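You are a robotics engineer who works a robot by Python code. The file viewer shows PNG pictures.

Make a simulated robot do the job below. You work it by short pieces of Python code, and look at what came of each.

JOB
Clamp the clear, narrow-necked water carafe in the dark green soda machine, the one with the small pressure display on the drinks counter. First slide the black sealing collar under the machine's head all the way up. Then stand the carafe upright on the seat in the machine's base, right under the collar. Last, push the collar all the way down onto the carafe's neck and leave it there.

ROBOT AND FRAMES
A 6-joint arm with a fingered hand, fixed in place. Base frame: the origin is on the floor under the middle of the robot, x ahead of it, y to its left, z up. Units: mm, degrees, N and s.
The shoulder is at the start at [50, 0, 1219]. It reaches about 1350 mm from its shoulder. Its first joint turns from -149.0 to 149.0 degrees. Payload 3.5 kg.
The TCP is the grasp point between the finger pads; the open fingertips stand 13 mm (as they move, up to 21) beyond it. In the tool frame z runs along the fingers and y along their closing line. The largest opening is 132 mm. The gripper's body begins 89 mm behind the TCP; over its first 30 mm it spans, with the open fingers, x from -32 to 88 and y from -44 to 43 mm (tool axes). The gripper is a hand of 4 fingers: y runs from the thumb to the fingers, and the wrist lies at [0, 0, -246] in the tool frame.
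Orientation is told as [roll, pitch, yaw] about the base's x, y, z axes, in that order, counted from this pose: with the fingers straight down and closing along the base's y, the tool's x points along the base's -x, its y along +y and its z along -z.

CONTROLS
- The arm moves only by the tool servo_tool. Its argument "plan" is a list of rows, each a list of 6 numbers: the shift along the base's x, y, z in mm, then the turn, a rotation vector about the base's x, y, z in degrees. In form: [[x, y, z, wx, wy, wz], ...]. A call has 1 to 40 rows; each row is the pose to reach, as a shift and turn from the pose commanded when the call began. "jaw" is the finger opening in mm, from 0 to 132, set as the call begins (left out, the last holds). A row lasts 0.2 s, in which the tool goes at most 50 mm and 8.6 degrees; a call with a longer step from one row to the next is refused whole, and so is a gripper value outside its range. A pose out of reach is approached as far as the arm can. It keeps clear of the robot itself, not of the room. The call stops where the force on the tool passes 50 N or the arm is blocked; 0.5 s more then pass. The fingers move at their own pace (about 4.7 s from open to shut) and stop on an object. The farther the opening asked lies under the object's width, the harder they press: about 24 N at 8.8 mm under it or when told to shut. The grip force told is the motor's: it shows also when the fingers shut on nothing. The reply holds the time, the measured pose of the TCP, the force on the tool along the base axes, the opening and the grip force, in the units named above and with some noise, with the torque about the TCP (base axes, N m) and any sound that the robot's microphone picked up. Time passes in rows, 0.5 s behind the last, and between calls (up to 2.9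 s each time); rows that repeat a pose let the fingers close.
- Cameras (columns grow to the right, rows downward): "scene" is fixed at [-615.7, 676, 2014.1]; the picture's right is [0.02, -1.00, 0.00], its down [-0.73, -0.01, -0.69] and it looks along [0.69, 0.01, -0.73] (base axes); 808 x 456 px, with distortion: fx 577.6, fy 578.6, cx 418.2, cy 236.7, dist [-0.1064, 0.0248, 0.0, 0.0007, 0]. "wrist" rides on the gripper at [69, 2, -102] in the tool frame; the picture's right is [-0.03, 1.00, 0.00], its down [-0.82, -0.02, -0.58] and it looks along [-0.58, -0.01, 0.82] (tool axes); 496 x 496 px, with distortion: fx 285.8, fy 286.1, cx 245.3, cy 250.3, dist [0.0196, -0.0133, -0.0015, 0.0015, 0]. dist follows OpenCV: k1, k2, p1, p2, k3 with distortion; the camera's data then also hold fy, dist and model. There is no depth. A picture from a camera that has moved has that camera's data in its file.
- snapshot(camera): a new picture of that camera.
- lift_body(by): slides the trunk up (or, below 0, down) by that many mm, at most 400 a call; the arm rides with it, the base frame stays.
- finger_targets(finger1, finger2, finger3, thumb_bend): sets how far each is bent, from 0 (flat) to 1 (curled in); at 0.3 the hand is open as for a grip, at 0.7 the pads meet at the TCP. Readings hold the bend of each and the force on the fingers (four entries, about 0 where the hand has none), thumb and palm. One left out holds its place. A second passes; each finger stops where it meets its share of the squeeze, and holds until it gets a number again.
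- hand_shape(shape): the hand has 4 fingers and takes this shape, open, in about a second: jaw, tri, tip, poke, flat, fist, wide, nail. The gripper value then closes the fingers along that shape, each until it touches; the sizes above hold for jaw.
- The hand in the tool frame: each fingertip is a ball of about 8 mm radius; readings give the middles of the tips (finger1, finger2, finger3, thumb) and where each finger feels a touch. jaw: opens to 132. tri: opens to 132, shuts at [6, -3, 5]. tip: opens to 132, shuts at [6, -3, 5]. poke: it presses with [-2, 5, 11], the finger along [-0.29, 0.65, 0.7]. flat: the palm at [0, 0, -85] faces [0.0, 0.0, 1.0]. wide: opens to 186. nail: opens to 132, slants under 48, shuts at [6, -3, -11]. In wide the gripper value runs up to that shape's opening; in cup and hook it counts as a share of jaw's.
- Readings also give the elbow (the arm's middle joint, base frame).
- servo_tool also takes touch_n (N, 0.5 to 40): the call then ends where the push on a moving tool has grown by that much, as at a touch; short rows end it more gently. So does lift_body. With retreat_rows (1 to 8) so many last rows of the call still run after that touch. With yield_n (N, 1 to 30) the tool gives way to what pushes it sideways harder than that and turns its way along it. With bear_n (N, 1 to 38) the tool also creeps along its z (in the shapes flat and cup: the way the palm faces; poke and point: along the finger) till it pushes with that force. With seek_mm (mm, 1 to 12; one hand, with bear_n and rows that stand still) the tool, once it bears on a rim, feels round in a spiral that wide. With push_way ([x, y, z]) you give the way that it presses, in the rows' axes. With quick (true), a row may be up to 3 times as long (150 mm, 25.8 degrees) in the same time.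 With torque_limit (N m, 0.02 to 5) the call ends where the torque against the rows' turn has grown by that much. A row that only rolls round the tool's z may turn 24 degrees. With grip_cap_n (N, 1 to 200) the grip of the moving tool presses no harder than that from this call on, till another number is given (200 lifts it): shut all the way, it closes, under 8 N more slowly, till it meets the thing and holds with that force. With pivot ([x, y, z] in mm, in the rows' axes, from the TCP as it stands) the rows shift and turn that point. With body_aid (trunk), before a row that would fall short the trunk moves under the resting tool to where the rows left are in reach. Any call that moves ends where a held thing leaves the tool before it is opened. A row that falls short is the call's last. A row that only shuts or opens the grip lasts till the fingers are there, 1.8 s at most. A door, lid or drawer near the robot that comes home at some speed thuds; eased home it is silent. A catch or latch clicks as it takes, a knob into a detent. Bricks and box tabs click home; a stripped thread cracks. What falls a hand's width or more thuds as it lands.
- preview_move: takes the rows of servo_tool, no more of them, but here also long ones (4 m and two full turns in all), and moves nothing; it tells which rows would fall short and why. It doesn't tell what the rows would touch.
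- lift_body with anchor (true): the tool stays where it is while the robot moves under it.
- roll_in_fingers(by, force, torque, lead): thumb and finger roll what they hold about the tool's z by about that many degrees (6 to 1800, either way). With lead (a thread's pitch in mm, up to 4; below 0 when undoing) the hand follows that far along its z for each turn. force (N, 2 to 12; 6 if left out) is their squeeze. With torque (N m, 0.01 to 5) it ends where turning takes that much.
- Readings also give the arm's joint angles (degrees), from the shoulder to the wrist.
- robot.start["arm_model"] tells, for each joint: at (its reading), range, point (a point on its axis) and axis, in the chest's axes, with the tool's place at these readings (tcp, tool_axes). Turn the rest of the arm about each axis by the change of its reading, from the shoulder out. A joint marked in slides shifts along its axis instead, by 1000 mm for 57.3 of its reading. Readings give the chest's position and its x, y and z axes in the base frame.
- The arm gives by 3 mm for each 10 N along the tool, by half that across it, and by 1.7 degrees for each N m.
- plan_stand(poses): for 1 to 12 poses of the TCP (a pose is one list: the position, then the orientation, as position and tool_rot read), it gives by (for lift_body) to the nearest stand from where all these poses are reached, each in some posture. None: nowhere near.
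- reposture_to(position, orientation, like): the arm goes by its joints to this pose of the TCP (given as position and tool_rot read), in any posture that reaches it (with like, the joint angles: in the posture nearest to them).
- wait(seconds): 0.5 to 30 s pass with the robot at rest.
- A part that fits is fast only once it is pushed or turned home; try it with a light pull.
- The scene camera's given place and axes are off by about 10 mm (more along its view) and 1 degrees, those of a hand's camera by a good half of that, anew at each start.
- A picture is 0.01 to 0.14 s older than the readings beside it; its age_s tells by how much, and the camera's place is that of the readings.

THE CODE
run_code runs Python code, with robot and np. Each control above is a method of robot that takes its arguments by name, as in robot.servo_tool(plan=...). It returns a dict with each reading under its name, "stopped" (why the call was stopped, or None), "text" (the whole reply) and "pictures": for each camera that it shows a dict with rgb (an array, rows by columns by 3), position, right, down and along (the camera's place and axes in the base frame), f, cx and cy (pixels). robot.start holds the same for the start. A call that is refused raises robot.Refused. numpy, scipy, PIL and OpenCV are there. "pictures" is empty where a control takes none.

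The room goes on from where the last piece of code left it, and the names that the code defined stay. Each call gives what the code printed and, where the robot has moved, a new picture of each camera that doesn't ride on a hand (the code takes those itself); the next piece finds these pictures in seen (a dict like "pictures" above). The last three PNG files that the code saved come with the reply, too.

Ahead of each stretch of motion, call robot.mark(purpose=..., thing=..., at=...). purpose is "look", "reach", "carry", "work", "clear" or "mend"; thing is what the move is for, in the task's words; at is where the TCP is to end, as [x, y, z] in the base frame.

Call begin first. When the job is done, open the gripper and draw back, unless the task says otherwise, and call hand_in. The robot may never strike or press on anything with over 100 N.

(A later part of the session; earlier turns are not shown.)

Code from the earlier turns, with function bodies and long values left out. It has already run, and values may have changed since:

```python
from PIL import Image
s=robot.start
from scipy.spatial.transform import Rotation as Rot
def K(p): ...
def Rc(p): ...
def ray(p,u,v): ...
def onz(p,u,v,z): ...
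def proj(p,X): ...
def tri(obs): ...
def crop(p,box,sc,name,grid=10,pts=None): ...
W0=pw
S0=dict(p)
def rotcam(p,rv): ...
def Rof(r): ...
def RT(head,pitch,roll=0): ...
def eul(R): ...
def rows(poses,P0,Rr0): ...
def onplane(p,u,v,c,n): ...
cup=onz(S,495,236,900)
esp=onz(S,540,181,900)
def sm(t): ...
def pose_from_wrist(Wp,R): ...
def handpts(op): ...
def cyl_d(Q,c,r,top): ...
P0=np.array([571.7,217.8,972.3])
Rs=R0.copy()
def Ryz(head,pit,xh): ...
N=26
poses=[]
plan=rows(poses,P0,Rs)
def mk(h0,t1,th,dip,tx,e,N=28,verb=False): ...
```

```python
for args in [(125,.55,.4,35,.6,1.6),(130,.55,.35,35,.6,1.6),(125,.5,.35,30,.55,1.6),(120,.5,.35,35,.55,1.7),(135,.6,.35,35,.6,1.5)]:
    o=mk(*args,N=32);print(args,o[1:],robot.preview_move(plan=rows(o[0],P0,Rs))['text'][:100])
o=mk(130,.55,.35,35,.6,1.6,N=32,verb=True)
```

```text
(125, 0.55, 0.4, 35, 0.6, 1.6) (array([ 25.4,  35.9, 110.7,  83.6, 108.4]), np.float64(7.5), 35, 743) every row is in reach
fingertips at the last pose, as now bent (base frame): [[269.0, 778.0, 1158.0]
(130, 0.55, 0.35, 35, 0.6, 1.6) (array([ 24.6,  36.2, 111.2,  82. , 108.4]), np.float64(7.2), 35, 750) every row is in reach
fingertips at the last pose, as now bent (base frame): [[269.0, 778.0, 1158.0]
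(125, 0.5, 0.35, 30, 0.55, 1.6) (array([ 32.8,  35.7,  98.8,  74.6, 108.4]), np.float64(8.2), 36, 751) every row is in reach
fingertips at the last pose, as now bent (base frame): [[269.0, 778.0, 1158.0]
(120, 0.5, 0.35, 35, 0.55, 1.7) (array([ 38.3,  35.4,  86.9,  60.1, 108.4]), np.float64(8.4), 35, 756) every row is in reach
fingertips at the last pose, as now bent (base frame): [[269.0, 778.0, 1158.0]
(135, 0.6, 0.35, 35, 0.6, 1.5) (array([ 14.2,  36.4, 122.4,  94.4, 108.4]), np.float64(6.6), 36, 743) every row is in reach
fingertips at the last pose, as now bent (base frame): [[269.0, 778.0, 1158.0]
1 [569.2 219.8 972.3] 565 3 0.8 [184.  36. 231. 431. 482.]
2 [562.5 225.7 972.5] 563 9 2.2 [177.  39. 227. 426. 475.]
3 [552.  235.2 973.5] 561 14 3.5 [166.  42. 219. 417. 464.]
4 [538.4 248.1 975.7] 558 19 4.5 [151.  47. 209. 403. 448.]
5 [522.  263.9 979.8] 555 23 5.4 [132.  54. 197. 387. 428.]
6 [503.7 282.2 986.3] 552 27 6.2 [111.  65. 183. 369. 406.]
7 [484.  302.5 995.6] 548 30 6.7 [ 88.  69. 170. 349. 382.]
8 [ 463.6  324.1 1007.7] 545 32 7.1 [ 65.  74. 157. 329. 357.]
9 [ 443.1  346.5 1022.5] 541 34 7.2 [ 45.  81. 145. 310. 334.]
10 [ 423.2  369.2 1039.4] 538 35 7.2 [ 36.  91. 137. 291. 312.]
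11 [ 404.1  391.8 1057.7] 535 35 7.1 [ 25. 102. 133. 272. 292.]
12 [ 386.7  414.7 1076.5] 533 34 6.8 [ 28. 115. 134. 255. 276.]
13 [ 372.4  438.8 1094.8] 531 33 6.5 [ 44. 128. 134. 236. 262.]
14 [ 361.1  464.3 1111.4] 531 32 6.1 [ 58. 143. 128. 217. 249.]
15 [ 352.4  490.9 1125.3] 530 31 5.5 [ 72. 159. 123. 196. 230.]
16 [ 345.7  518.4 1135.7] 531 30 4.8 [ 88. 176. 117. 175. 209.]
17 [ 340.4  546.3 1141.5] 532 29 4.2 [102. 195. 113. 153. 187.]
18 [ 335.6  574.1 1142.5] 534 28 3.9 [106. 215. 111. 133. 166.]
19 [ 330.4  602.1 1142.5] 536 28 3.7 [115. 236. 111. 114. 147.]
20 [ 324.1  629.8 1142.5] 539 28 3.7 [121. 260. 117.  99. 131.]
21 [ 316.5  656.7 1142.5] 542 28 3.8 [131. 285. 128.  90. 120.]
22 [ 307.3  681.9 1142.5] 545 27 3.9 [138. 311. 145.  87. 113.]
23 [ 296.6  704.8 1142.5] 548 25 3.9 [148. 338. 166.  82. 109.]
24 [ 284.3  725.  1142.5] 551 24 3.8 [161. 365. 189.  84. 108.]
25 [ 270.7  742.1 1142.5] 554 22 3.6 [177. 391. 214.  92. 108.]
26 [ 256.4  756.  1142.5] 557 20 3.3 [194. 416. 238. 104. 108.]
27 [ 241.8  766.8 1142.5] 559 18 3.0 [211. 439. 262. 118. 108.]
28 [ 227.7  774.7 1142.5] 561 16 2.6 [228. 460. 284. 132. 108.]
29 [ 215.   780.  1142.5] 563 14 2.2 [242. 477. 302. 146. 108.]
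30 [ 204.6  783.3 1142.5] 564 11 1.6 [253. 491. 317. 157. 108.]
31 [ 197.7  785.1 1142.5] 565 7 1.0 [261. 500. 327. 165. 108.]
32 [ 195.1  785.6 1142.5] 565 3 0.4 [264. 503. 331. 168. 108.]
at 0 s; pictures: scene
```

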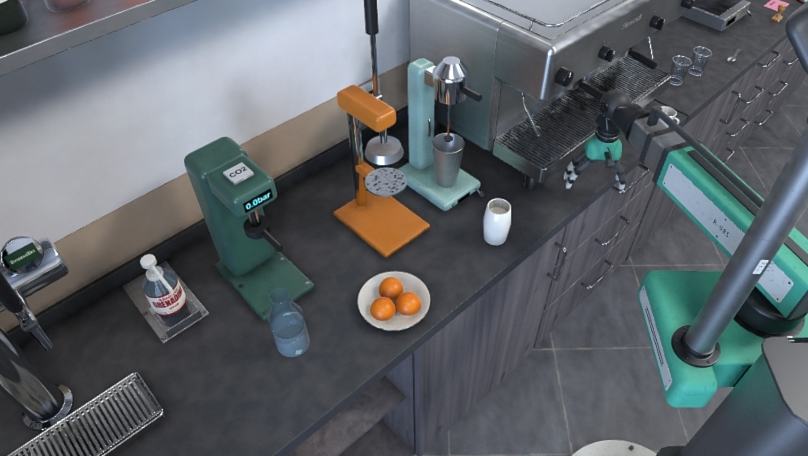

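```python
o=mk(122,.5,.35,35,.55,1.75,N=32);print(o[1:])
plan=rows(o[0],P0,Rs)
pv=robot.preview_move(plan=plan)['text'];print(pv[:40])
assert pv.startswith('every')
robot.mark(purpose='reach',thing='black sealing collar (its handle)',at=[195,786,1142])
r=robot.servo_tool(plan=plan,jaw=40)
Pc,Rcmd=o[0][-1]
print(r['text'])
def snap(cam,n=5,g=.75):
    ps=[robot.snapshot(camera=cam)['pictures'][cam] for i in range(n)]
    q=dict(ps[-1]);q['rgb']=np.clip(255*(np.mean([a['rgb'] for a in ps],0)/255)**g,0,255).astype(np.uint8);return q
W1=snap('wrist');r1=r;S1=snap('scene')
crop(W1,(0,0,496,496),2.2,'w.png',grid=0)
```

```text
(array([ 39. ,  35.6,  88.1,  61.2, 108.4]), np.float64(8.3), 34, 760)
every row is in reach
fingertips at the 
time_s: 6.8
position: [194.5, 787.0, 1142.8]
tool_rot: [-0.8, 72.2, -104.8]
wrist_force: [-0.7, -0.4, -0.4]
ft_torque: [-0.01, 0.01, 0.03]
opening: 39.6
grasp_force: 0.1
shape: jaw
bend: [0.58, 0.58, 0.58, 0.58]
finger forces: [0.1, 0.1, 0.0, 0.0, 0.0, 0.1]
fingertips: [[17.6, 27.8, 5.1], [-17.8, 27.6, 5.5], [-17.5, -27.9, 4.7], [18.3, -27.5, 4.7]]
joint angles: [-81.0, 0.0, 2.4, 2.4, -15.1, -18.4, 106.1]
elbow: [122.6, 458.4, 1218.9]
joints allow a turn about the tool's z of: [60.0, -280.0]
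trunk travel left (down, up): [-884.0, 86.0]
chest position: [0.5, 0.1, 1218.5]
chest axes: [[1.0, 0.0, 0.0], [0.0, 1.0, 0.0], [0.0, 0.0, 1.0]]
at 7 s; pictures: scene, w.png
```

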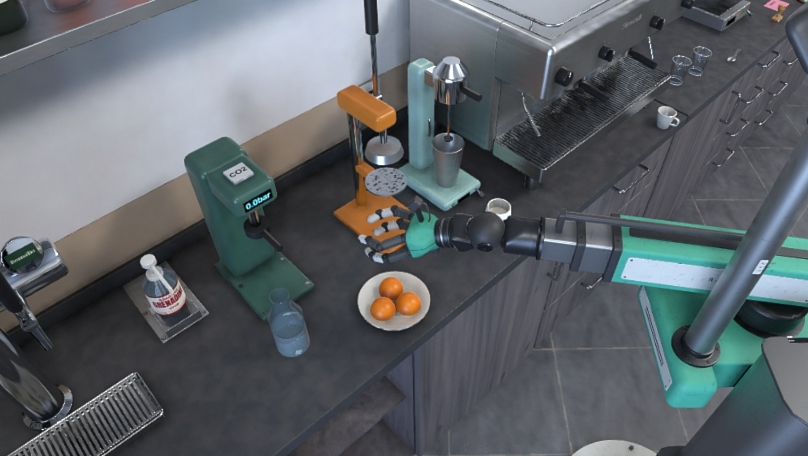

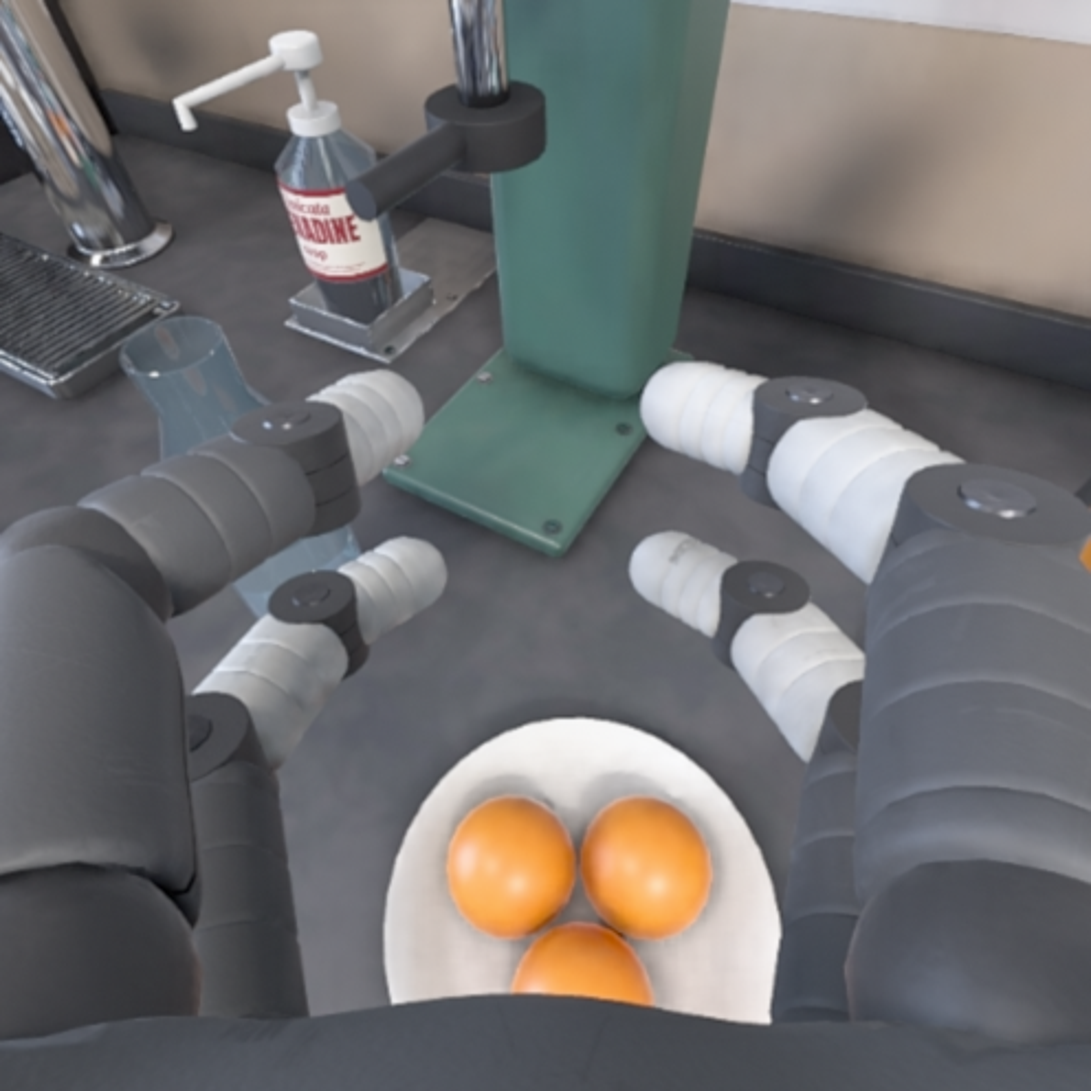

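```python
def tipsw(r): return np.array(r['position'])+np.array(r['fingertips'])@Rof(r).T
crop(W1,(140,0,270,110),8,'a.png')
crop(W1,(40,130,340,290),4.5,'b.png',pts=proj(W1,tipsw(r1)))
S1c=rotcam(S1,[-0.34,0,0])
crop(S1c,(345,190,465,275),8,'c.png',pts=proj(S1c,tipsw(r1)))
print(proj(W1,tipsw(r1)),proj(S1c,tipsw(r1)))
```

```text
[[312.3 195. ]
 [303.6 262.6]
 [189.1 265.5]
 [177.8 197.2]] [[370.2 221.2]
 [375.8 233.4]
 [367.8 252.2]
 [361.7 239.8]]
at 7 s; pictures: a.png, b.png, c.png
```

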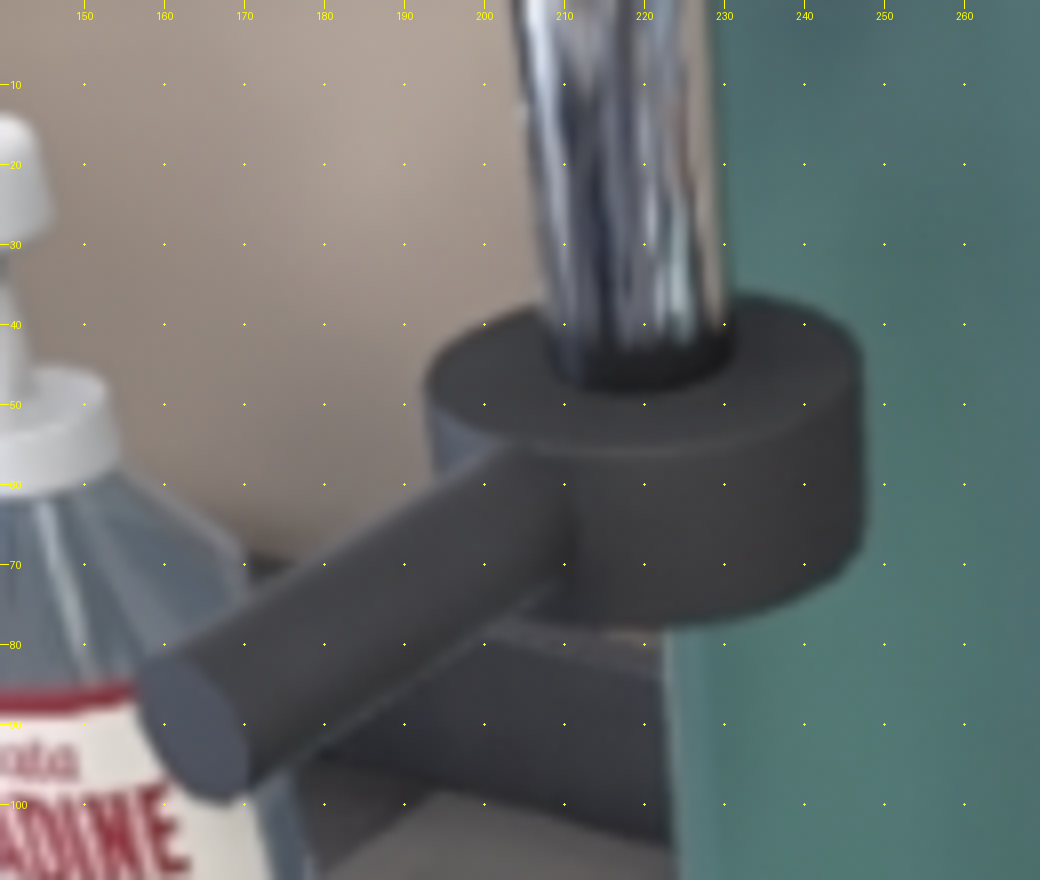

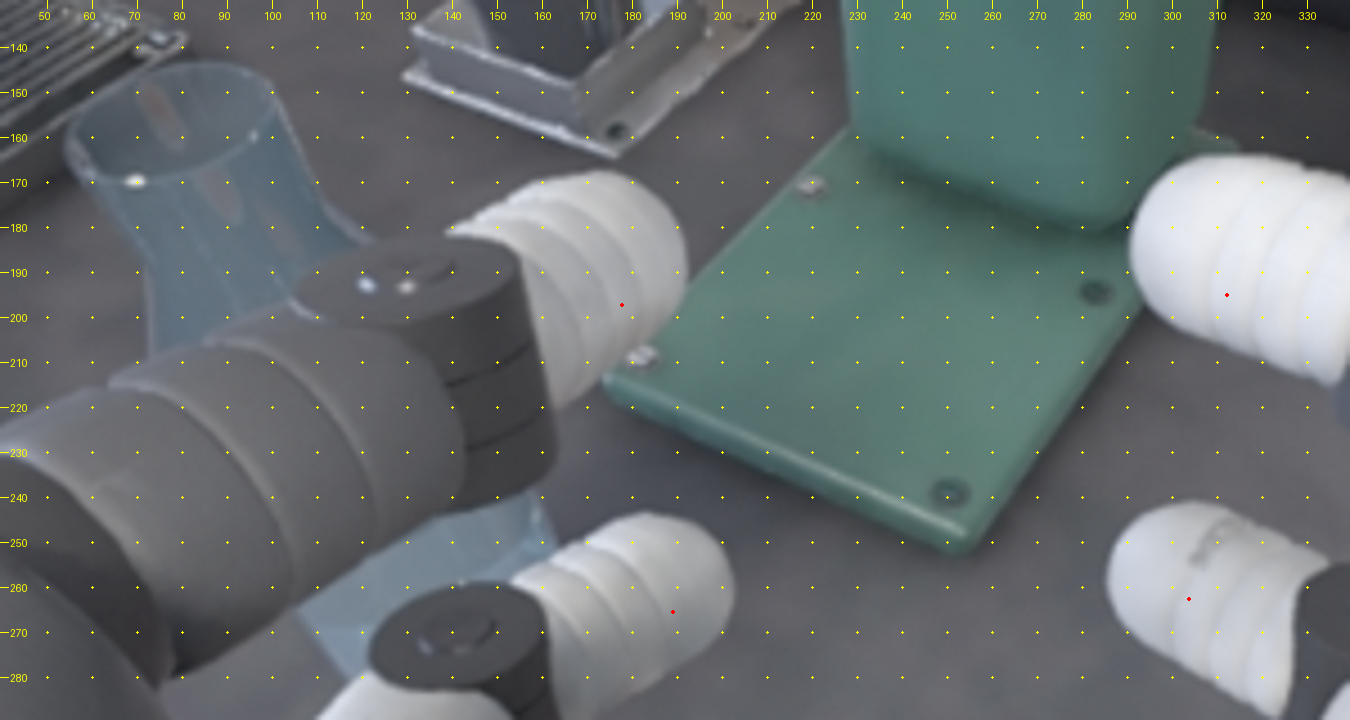

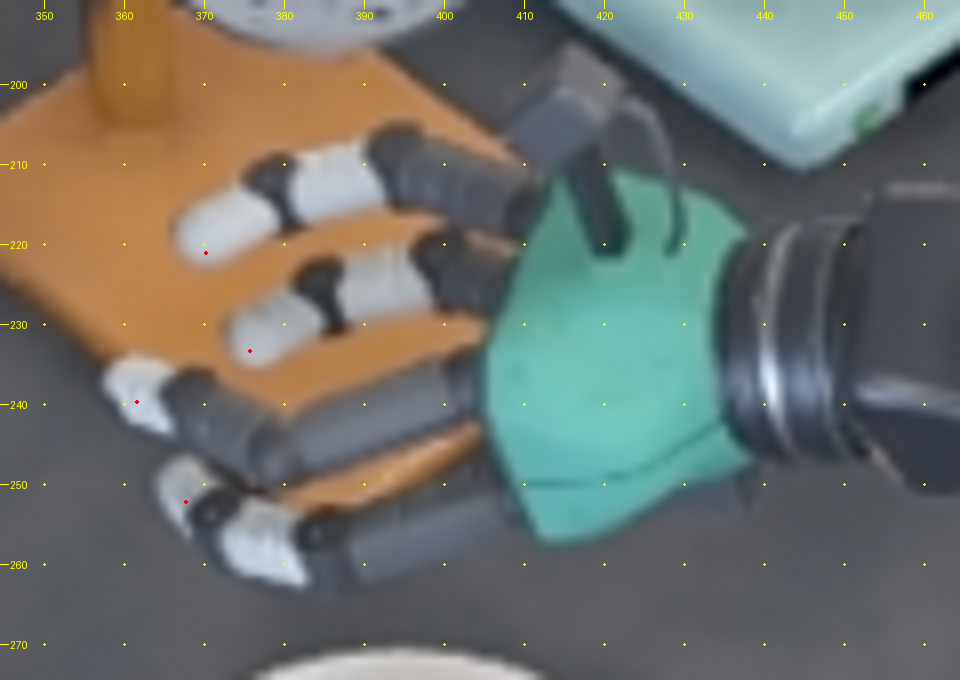

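```python
from scipy.optimize import least_squares
def adj(p,x):
    q=rotcam(p,x[3:6]);q['position']=np.array(p['position'])+Rc(p)@x[:3];return q
CAMS={'S':S0,'W0':W0,'W1':W1}
def cam(n,x): return adj(CAMS[n],x[:6] if n[0]=='S' else x[6:12])
def tipsn(r):
    h=r['opening']/2+8;t=np.array(r['fingertips']);h=np.mean(abs(t[:,1]))
    return np.array(r['position'])+np.array([[18,h,5],[-18,h,5],[-18,-h,5],[18,-h,5]])@Rof(r).T
T0=tipsn(s);T1=tipsn(r1)
KN=[('S',T1[0],370,219),('S',T1[1],376,231.7),('S',T1[2],367.7,250),('S',T1[3],361.2,237.3),
    ('S',T0[0],567.7,185.6),('S',T0[1],565.6,177),('S',T0[2],617.5,177.8),('S',T0[3],621,186.5)]
SIL=[('W1',T1[0],[(290.5,185),(296,170),(308,164)]),('W1',T1[1],[(285.5,258),(290.5,246),(303,240.9)]),
     ('W1',T1[2],[(202.8,260),(197.5,248.5),(184,243.4)]),('W1',T1[3],[(192.4,188),(186,173.5),(172,167.3)]),
     ('W0',T0[0],[(404.5,182),(411,166),(429,159)]),('W0',T0[1],[(382.3,256),(387,244),(401,238.7)])]
PT={'s0':[('S',240.3,285.3),('W1',219.4,170.6)],'s1':[('S',281.7,258.2),('W1',282.9,194.4)],
    's2':[('S',307,282.7),('W1',250.8,239)],'s3':[('S',264.5,311.7),('W1',182,208.7)],
    'collar':[('S',255.2,223),('W1',219.8,45.2)],'hend':[('S',279.7,248.2),('W1',163.7,90.3)],
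    'mouth':[('S',278.8,295),('W1',77.8,156.4)]}
EXTRA=[]
def solve():
    names=list(PT);x0=np.r_[np.zeros(12),np.concatenate([tri([(CAMS[c],u,v) for c,u,v in PT[n]])[0] for n in names])]
    def res(x):
        C={n:cam(n,x) for n in CAMS};o=list(x[:12]/[7,7,14,.7,.7,.7,4,4,6,.45,.45,.45])
        for c,X,u,v in KN:o+=list((proj(C[c],X)[0]-[u,v])/.6)
        for c,X,pts in SIL:
            for u,v in pts:o.append((np.linalg.norm(np.cross(X-C[c]['position'],ray(C[c],u,v)))-8)/.5)
        Pn={n:x[12+3*i:15+3*i] for i,n in enumerate(names)}
        for n in names:
            for c,u,v in PT[n]:o+=list((proj(C[c],Pn[n])[0]-[u,v])/(.5 if c[0]=='S' else 1))
        zs=np.array([Pn[k][2] for k in('s0','s1','s2','s3')]);o+=list((zs-zs.mean())/.3)
        for e in EXTRA:o+=list(e(C,Pn))
        return np.array(o)
    so=least_squares(res,x0);x=so.x;sd=np.sqrt(np.diag(np.linalg.inv(so.jac.T@so.jac)))
    print('cost',so.cost,len(so.fun),'scene',np.round(x[:6],2).tolist(),'wrist',np.round(x[6:12],2).tolist())
    Pn={n:x[12+3*i:15+3*i] for i,n in enumerate(names)}
    for i,n in enumerate(names):print(n,Pn[n],sd[12+3*i:15+3*i],[tuple(np.round(proj(cam(c,x),Pn[n])[0]-[u,v],1).tolist()) for c,u,v in PT[n]])
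    return x,Pn
X,Pn=solve()
sc=np.array([Pn[k] for k in('s0','s1','s2','s3')]);print(sc.mean(0),np.linalg.norm(sc-np.roll(sc,1,0),axis=1))
```

```text
cost 27.46927099743513 78 scene [0.65, 5.21, -0.18, -0.25, -0.03, -0.18] wrist [0.72, 3.64, 2.47, -0.06, 0.21, 0.97]
s0 [ 231.7 1122.   917.5] [2.8 3.8 3.9] [(-0.1, -0.1), (-0.2, 0.4)]
s1 [ 318.9 1034.6  917.4] [3.2 3.3 3.9] [(0.3, 0.4), (0.3, -1.4)]
s2 [243.  959.2 917.5] [2.5 2.5 3.9] [(0.1, 0.2), (0.2, -0.5)]
s3 [ 155.5 1047.2  917.5] [2.3 3.1 3.9] [(-0.2, -0.1), (-0.0, 0.8)]
collar [ 238.6 1042.6 1127.3] [1.7 2.5 1.9] [(-0.0, -0.1), (-0.1, 0.1)]
hend [ 173.8  978.3 1121. ] [1.3 1.9 1.6] [(-0.2, -0.5), (-0.5, 0.7)]
mouth [  83.1  971.  1079.8] [1.4 1.8 1.8] [(-0.2, -0.3), (-0.3, 0.7)]
[ 237.3 1040.8  917.5] [106.7 123.5 107.  124.1]
at 7 s; pictures: none, as the robot has not moved
```

```python
def ring(c,r,n=40,ax=None):
    a=np.linspace(0,2*np.pi,n,endpoint=False)
    if ax is None:e1,e2=np.eye(3)[:2]
    else:e1=np.array([0,0,1.]);e2=np.cross(ax,e1)
    return np.array(c)+r*(np.outer(np.cos(a),e1)+np.outer(np.sin(a),e2))
f=np.array([np.cos(np.radians(-135.3)),np.sin(np.radians(-135.3)),0]);l=np.cross([0,0,1],f)
col=Pn['collar'];M=Pn['mouth']
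mod=np.vstack([ring(col,28),ring(col-[0,0,24],28),ring(Pn['hend'],7,20,f),ring(col,12,20),ring(col+[0,0,40],12,20)])
car=np.vstack([ring(M,20),ring([M[0],M[1],903],37),ring([M[0],M[1],1010],37)])
crop(cam('W1',X),(30,0,270,310),3.5,'a.png',grid=0,pts=proj(cam('W1',X),np.vstack([mod,car])))
crop(cam('S',X),(225,195,330,365),6,'b.png',grid=0,pts=proj(cam('S',X),np.vstack([mod,car])))
Sx=cam('S',X)
for nm,u,v in(('display',257.5,200.5),('head lower front',259,207.5),('CO2',238,172),('column foot',256,266),('base front top',290,298),('base front bot',291,302)):
    Q=onplane(Sx,u,v,col,l);print(nm,Q,(Q-col)@f)
print('bowl',[tri([(Sx,*a),(cam('W1',X),*b)]) for a,b in(((382.7,308.5),(232,394)),((391,288),(293.5,394)))])
```

```text
display [ 206.7 1011.1 1224.3] 44.803730144250395
head lower front [ 208.1 1012.5 1203.5] 42.8236316090673
CO2 [ 248.4 1052.4 1262.6] -13.884881579481345
column foot [ 291.7 1095.2  919.1] -74.68501684290331
base front top [183.7 988.4 934.6] 77.17127149694575
base front bot [184.  988.7 918.6] 76.74075080958039
bowl [(array([168.7, 770.5, 921.4]), [array([0.3, 0.1]), array([-0.1, -0.7])]), (array([227. , 753.9, 924.1]), [array([0.4, 0.1]), array([-0.2, -0.9])])]
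at 7 s; pictures: a.png, b.png
```

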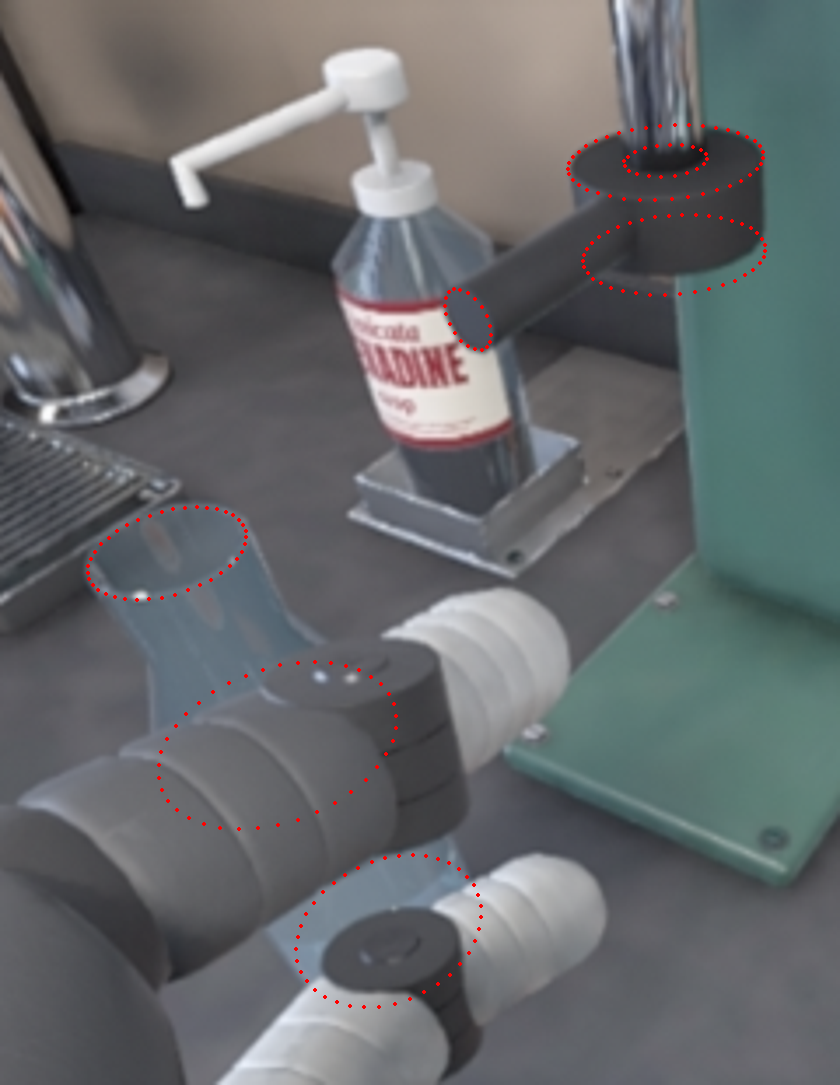

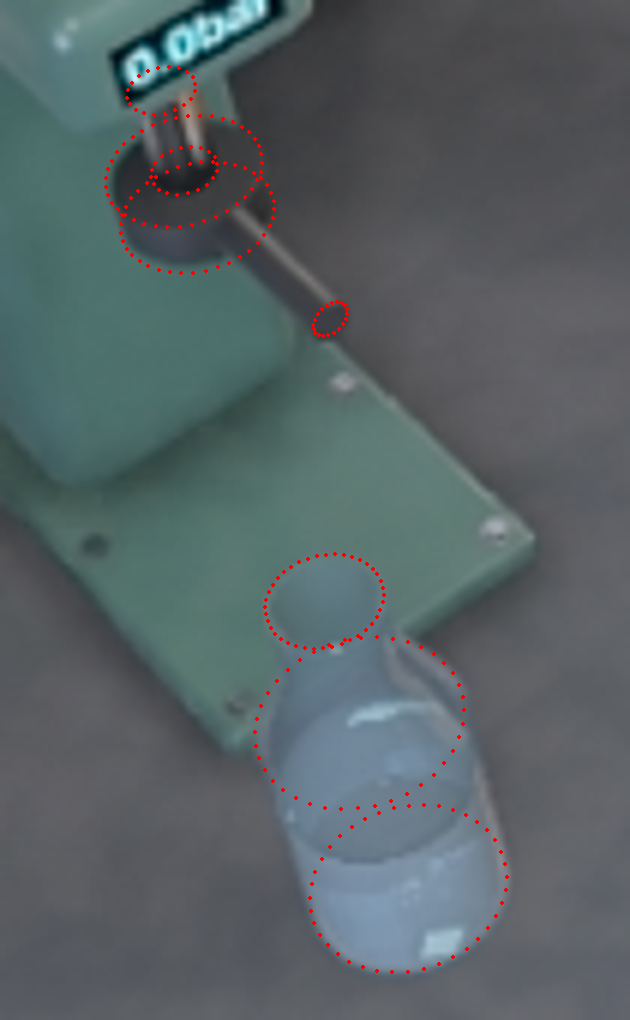

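```python
Rh=RT(72,20)
tipmid=np.array([col[0],col[1],1097])+70*f
Ph=tipmid-Rh@[18,0,5];print(Ph,Ph-246.3*Rh[:,2])
robot.mark(purpose='reach',thing='black sealing collar (its handle)',at=Ph.tolist())
r=robot.lift_body(by=float((Ph-246.3*Rh[:,2])[2]-1218.6));print(r['text'])
W2=snap('wrist');r2=r
crop(cam('W1',X) and adj(W2,X[6:12]),(0,0,340,280),3.5,'w.png',grid=20,pts=proj(adj(W2,X[6:12]),np.vstack([mod,car,sc])))
```

```text
[ 185.5  983.1 1081.8] [ 113.9  763.  1166. ]
time_s: 8.0
position: [193.2, 786.0, 1091.2]
tool_rot: [-0.8, 72.1, -104.6]
wrist_force: [0.4, -0.1, -0.5]
ft_torque: [0.0, 0.01, 0.04]
opening: 39.6
grasp_force: 0.1
shape: jaw
bend: [0.58, 0.58, 0.58, 0.58]
finger forces: [0.1, 0.0, 0.0, 0.1, 0.0, 0.0]
fingertips: [[17.6, 27.8, 5.1], [-17.8, 27.6, 5.5], [-17.5, -27.9, 4.7], [18.3, -27.5, 4.7]]
joint angles: [-81.0, 0.0, 2.5, 2.5, -14.8, -18.5, 105.8]
elbow: [124.8, 460.4, 1166.9]
trunk travel left (down, up): [-831.0, 139.0]
chest position: [-0.4, 0.5, 1166.6]
chest axes: [[1.0, 0.0, 0.0], [0.0, 1.0, 0.0], [0.0, 0.0, 1.0]]
at 8 s; pictures: scene, w.png
```

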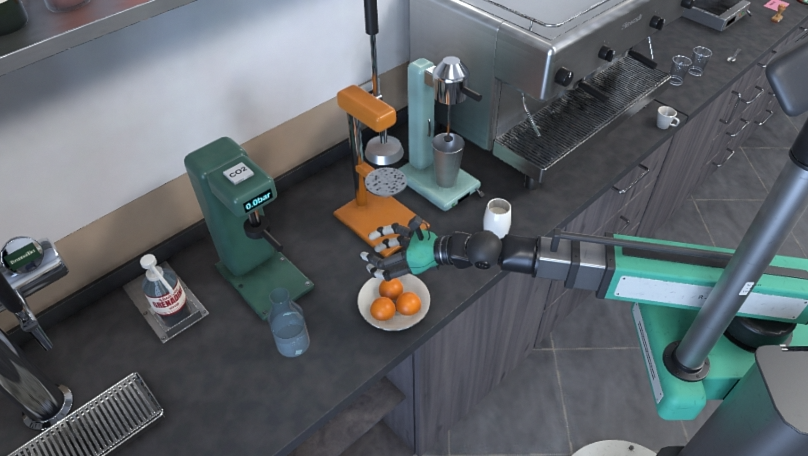

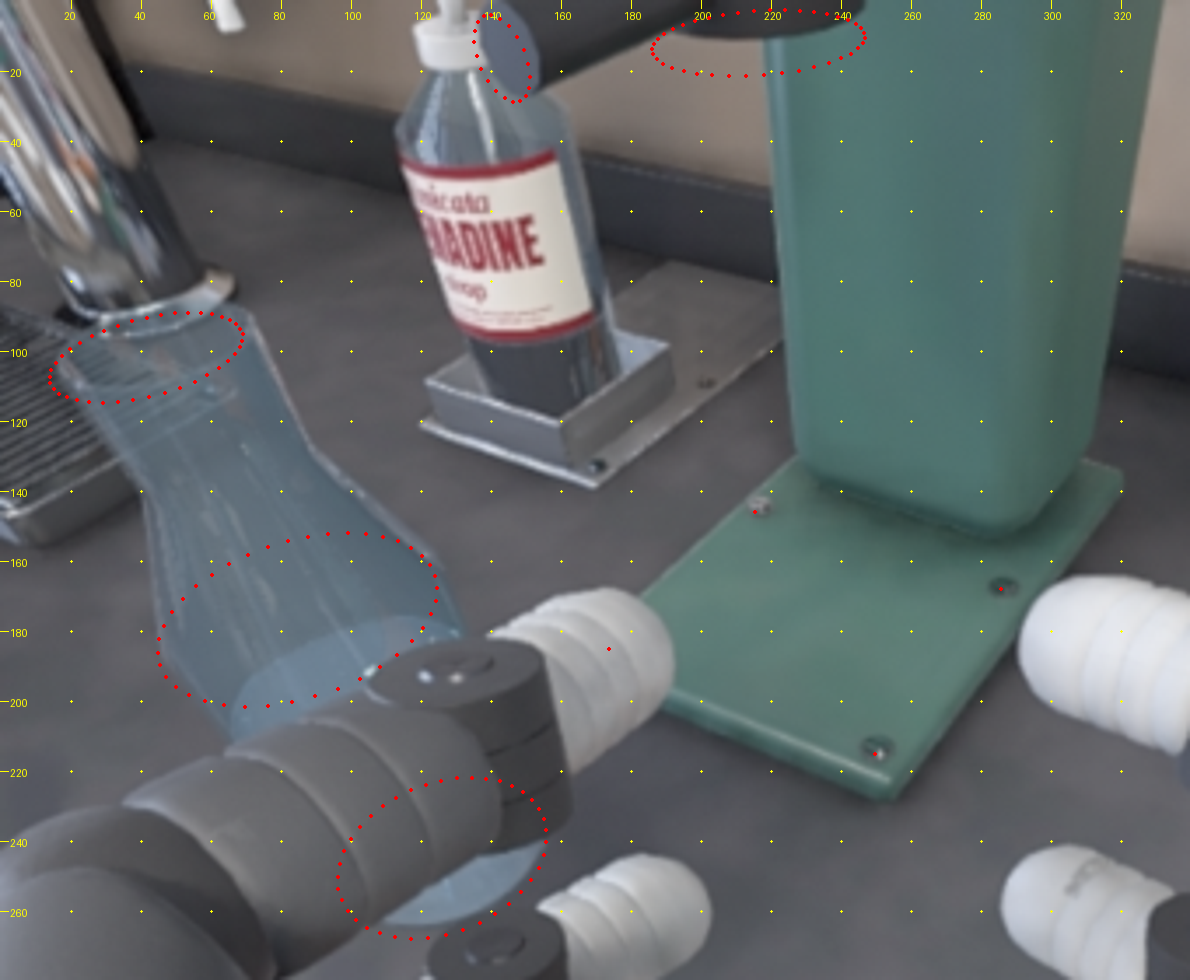

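```python
from scipy.spatial.transform import Slerp
def wrist(P,R): return P-246.3*R[:,2]
def line(Pa,Ra,Pb,Rb,N):
    sl=Slerp([0,1],Rot.from_matrix([Ra,Rb]));zw=wrist(Pa,Ra)[2];out=[]
    for i in range(1,N+1):
        u=sm(i/N);R=sl(u).as_matrix();P=Pa+(Pb-Pa)*u;P[2]=zw+246.3*R[2,2];out.append((P,R))
    return out
def go(poses,**kw):
    global Pc,Rcmd
    plan=rows(poses,Pc,Rcmd);pv=robot.preview_move(plan=plan)['text']
    assert pv.startswith('every'),pv
    r=robot.servo_tool(plan=plan,**kw)
    if r['stopped']: Pc,Rcmd=np.array(r['position']),Rof(r)
    else: Pc,Rcmd=poses[-1]
    return r
def show(r): print({k:r.get(k) for k in('stopped','position','tool_rot','wrist_force','ft_torque','opening','grasp_force','finger forces','chest position')})
Pc=np.array([193.8,786.2,1090.8])
r=go(line(Pc,Rcmd,Ph,Rh,10),jaw=0);show(r);print(Pc)
W3=snap('wrist');r3=r;S3=snap('scene')
crop(adj(W3,X[6:12]),(0,0,496,496),2.2,'w.png',grid=0,pts=proj(adj(W3,X[6:12]),np.vstack([mod,sc])))
crop(S3,(220,180,400,365),5,'a.png',grid=0)
```

```text
{'stopped': None, 'position': [186.9, 984.1, 1082.5], 'tool_rot': [-0.3, 69.8, -108.1], 'wrist_force': [1.0, -1.0, -1.3], 'ft_torque': [-0.02, -0.01, 0.01], 'opening': 0.0, 'grasp_force': 3.4, 'finger forces': [0.1, 0.0, 0.1, 0.1, 0.1, 0.0], 'chest position': [-0.4, 0.5, 1166.6]}
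[ 185.5  983.1 1082.7]
at 10 s; pictures: scene, w.png, a.png
```

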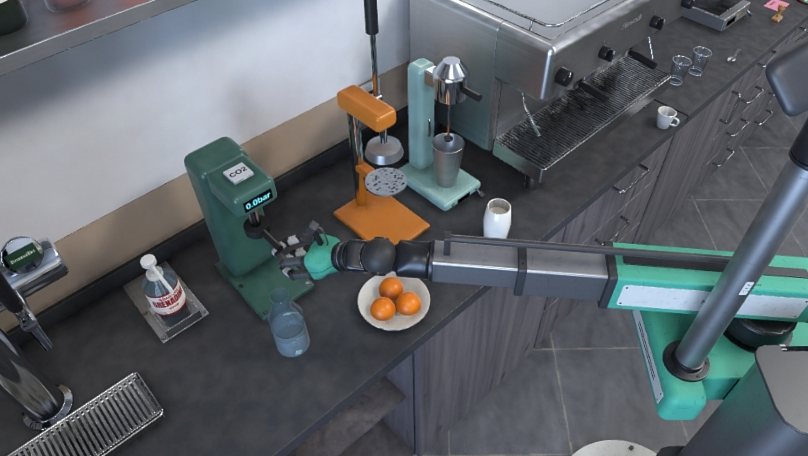

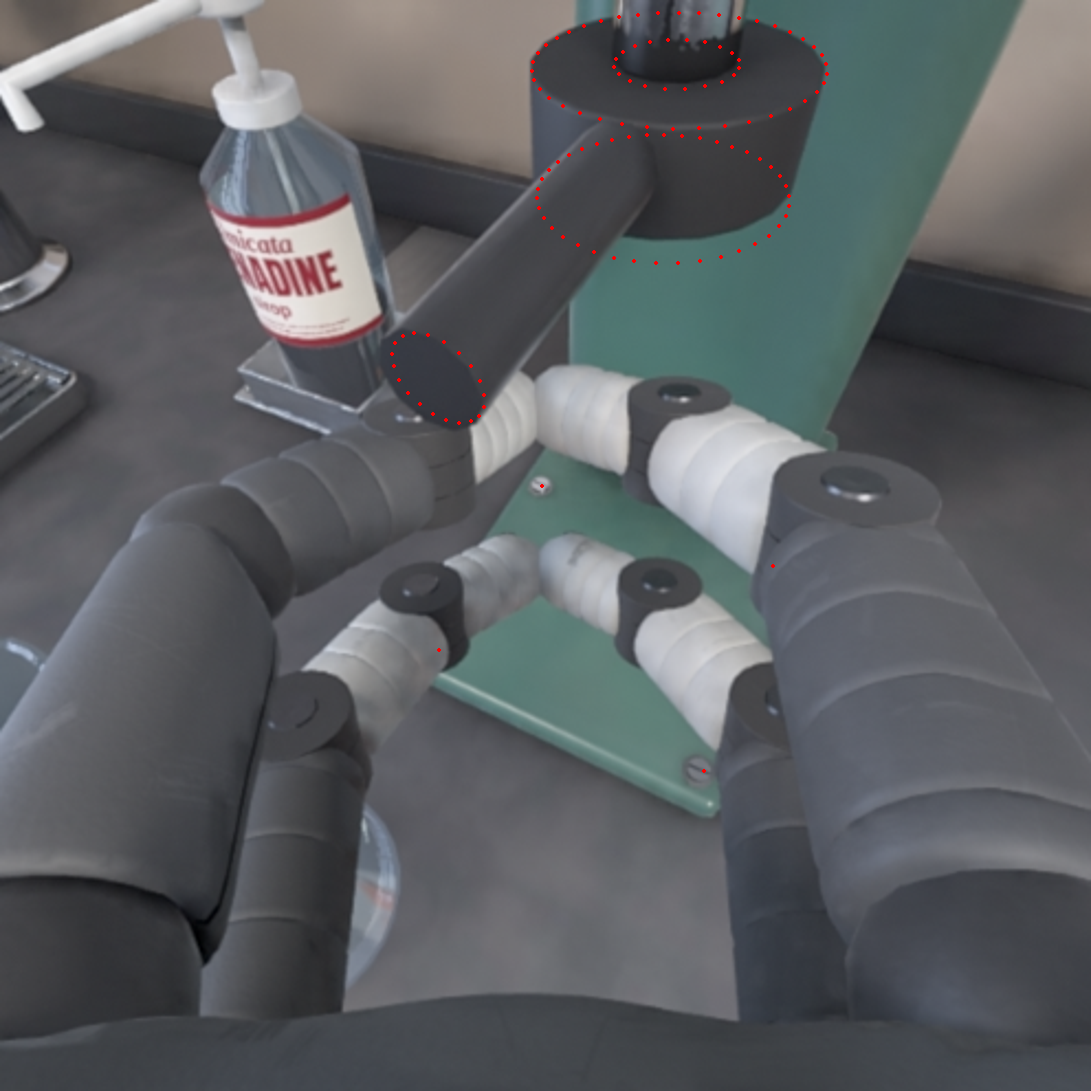

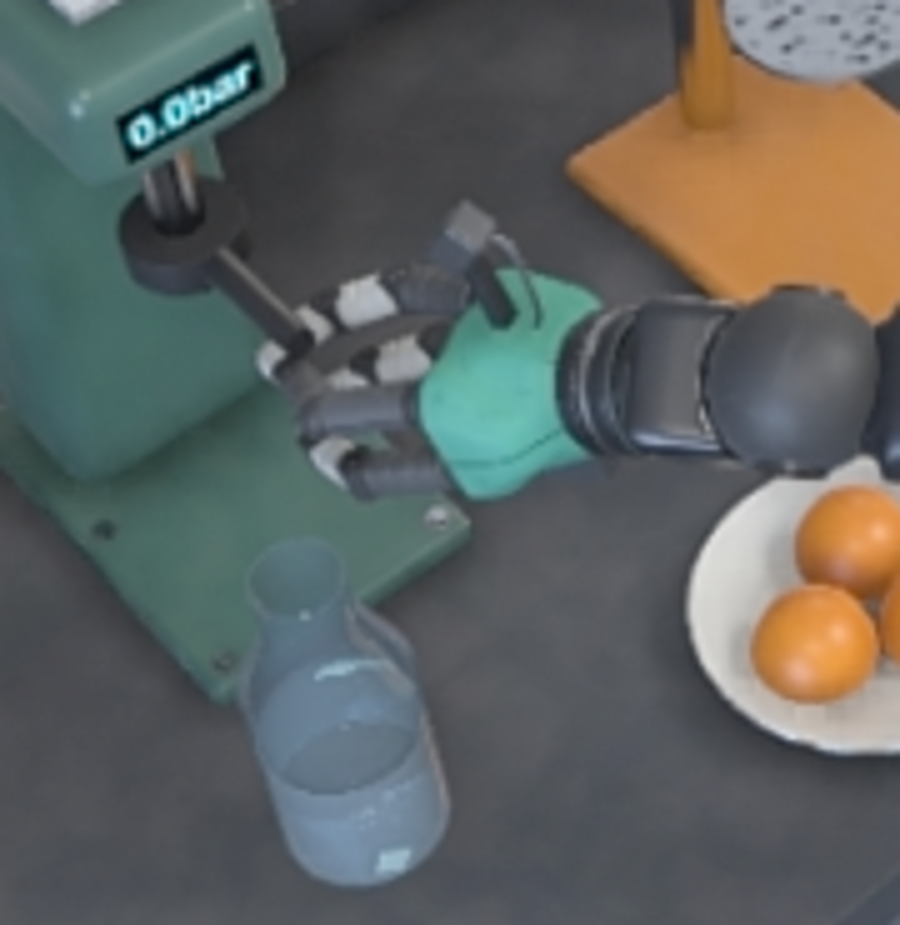

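```python
robot.mark(purpose='work',thing='black sealing collar: slide all the way up',at=[186,984,1165])
r=robot.lift_body(by=90,touch_n=16);print(r['text'])
W4=snap('wrist');r4=r;S4=snap('scene')
crop(adj(W4,X[6:12]),(0,0,496,496),2.2,'w.png',grid=0)
crop(S4,(220,170,400,365),5,'a.png',grid=0)
```

```text
time_s: 13.5
position: [187.4, 984.9, 1114.4]
tool_rot: [1.4, 70.1, -106.5]
wrist_force: [-1.8, 0.1, -10.6]
ft_torque: [0.02, -0.26, 0.0]
opening: 0.0
grasp_force: 2.8
shape: jaw
bend: [0.71, 0.71, 0.71, 0.7]
finger forces: [0.0, 0.0, 0.0, 0.0, 9.4, 0.0]
fingertips: [[17.6, 5.4, 4.0], [-18.3, 6.2, 3.6], [-17.9, -6.1, 4.0], [16.8, -7.0, 5.1]]
touch: [-, -, -, [22.6, -16.5, -18.4]]
joint angles: [-85.1, 0.0, 8.2, 8.2, -32.1, -23.7, 123.9]
elbow: [107.3, 664.3, 1197.6]
trunk travel left (down, up): [-864.0, 106.0]
chest position: [-1.1, 1.7, 1198.7]
chest axes: [[1.0, 0.0, 0.0], [0.0, 1.0, -0.0012], [0.0, 0.0012, 1.0]]
stopped: the force on the tool changed by as much as was asked; the commanded pose is now the measured one
at 14 s; pictures: scene, w.png, a.png
```

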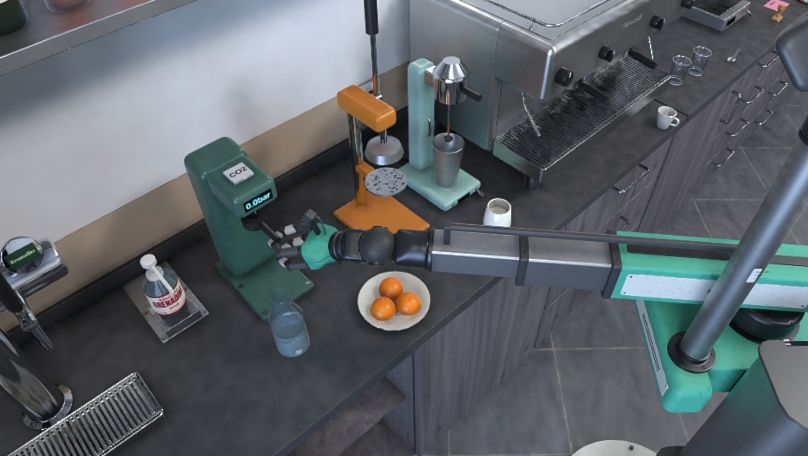

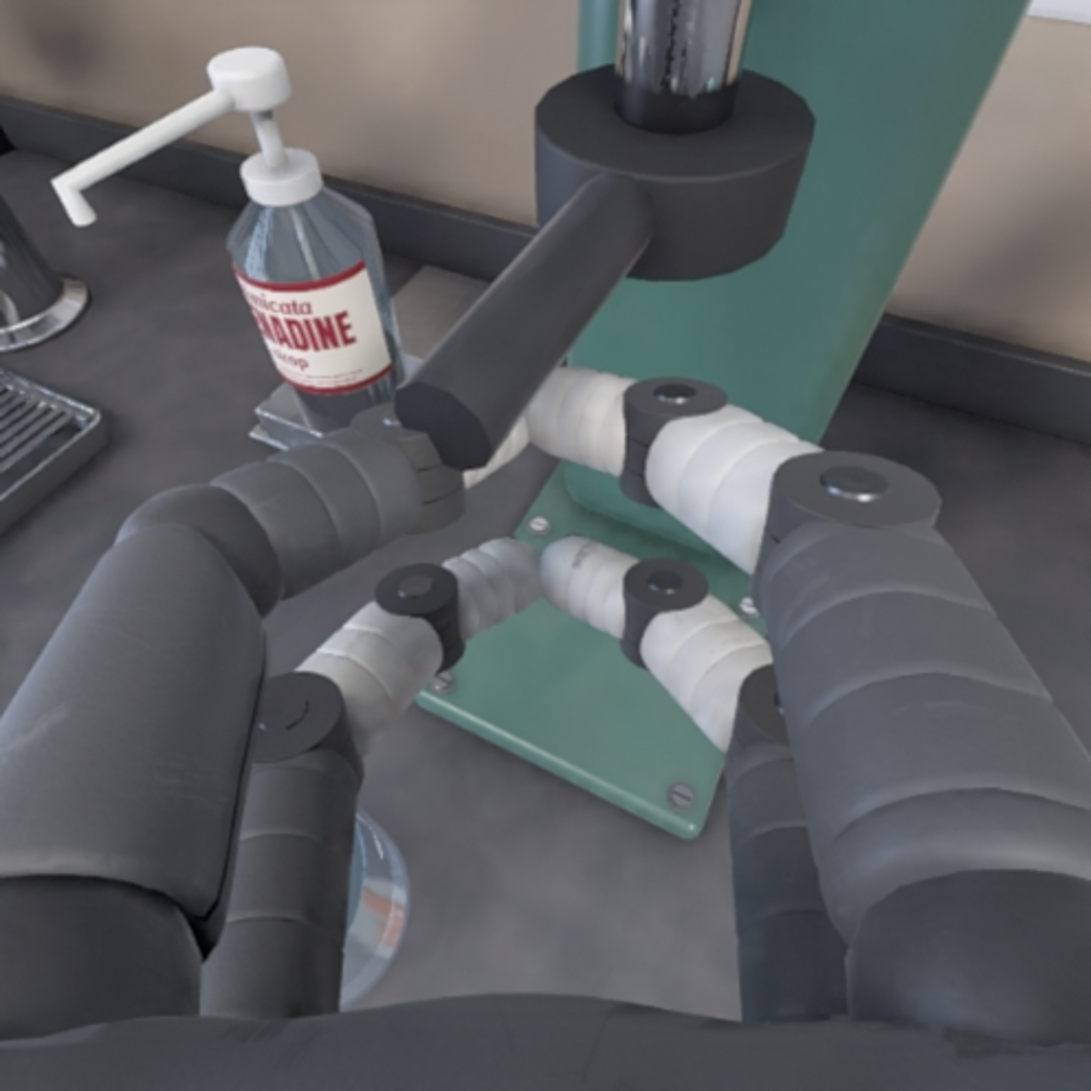

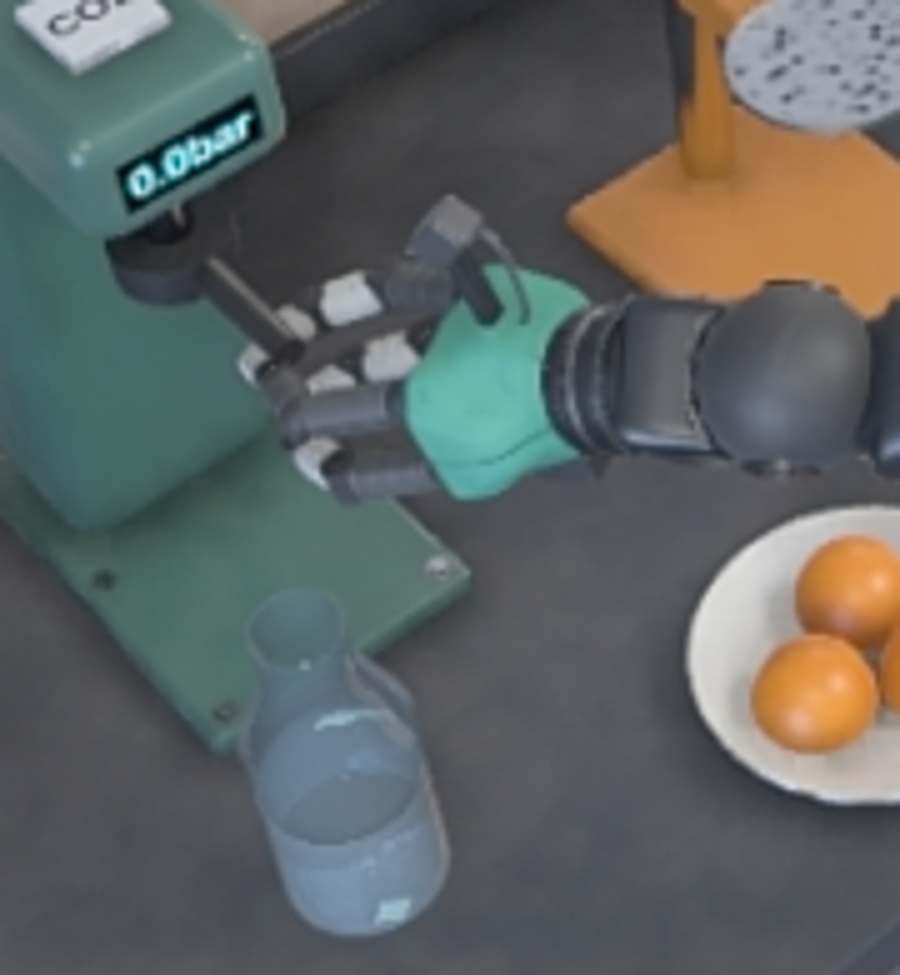

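```python
robot.mark(purpose='work',thing='black sealing collar: press home against its top stop',at=[187,985,1118])
r=robot.lift_body(by=15,touch_n=13);print(r['text'])
W5=snap('wrist');r5=r;S5=snap('scene')
def colmod(dz): return np.vstack([ring(col,27.5),ring(col-[0,0,19],27.5),ring(Pn['hend'],7,20,f)])+[0,0,dz]
crop(adj(W4,X[6:12]),(150,0,400,230),4,'a.png',grid=20,pts=proj(adj(W4,X[6:12]),colmod(25)))
crop(adj(W5,X[6:12]),(150,0,400,230),4,'b.png',grid=20,pts=proj(adj(W5,X[6:12]),colmod(25)))
Image.fromarray(np.hstack([q['rgb'][195:260,230:295] for q in(S3,S4,S5)])).resize((1365,455),Image.BICUBIC).save('c.png')
```

```text
time_s: 14.7
position: [186.3, 986.1, 1118.5]
tool_rot: [3.0, 70.4, -105.3]
wrist_force: [-3.8, 3.0, -12.7]
ft_torque: [-0.07, -0.26, -0.16]
opening: 0.0
grasp_force: 3.1
shape: jaw
bend: [0.71, 0.71, 0.71, 0.7]
finger forces: [2.3, 0.1, 0.0, 0.1, 10.9, 0.1]
fingertips: [[17.7, 5.1, 4.9], [-18.3, 6.2, 3.6], [-17.9, -6.1, 4.0], [17.9, -9.1, 6.2]]
touch: [[23.1, 3.0, 4.2], -, -, [20.7, -16.4, -17.0]]
joint angles: [-85.3, 0.0, 8.2, 8.2, -33.7, -23.8, 125.0]
elbow: [105.7, 664.0, 1200.9]
trunk travel left (down, up): [-867.0, 103.0]
chest position: [-0.3, 1.0, 1200.2]
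chest axes: [[1.0, 0.0, 0.0002], [0.0, 1.0, -0.0013], [-0.0002, 0.0013, 1.0]]
stopped: the force on the tool changed by as much as was asked; the commanded pose is now the measured one
at 15 s; pictures: scene, a.png, b.png, c.png
```

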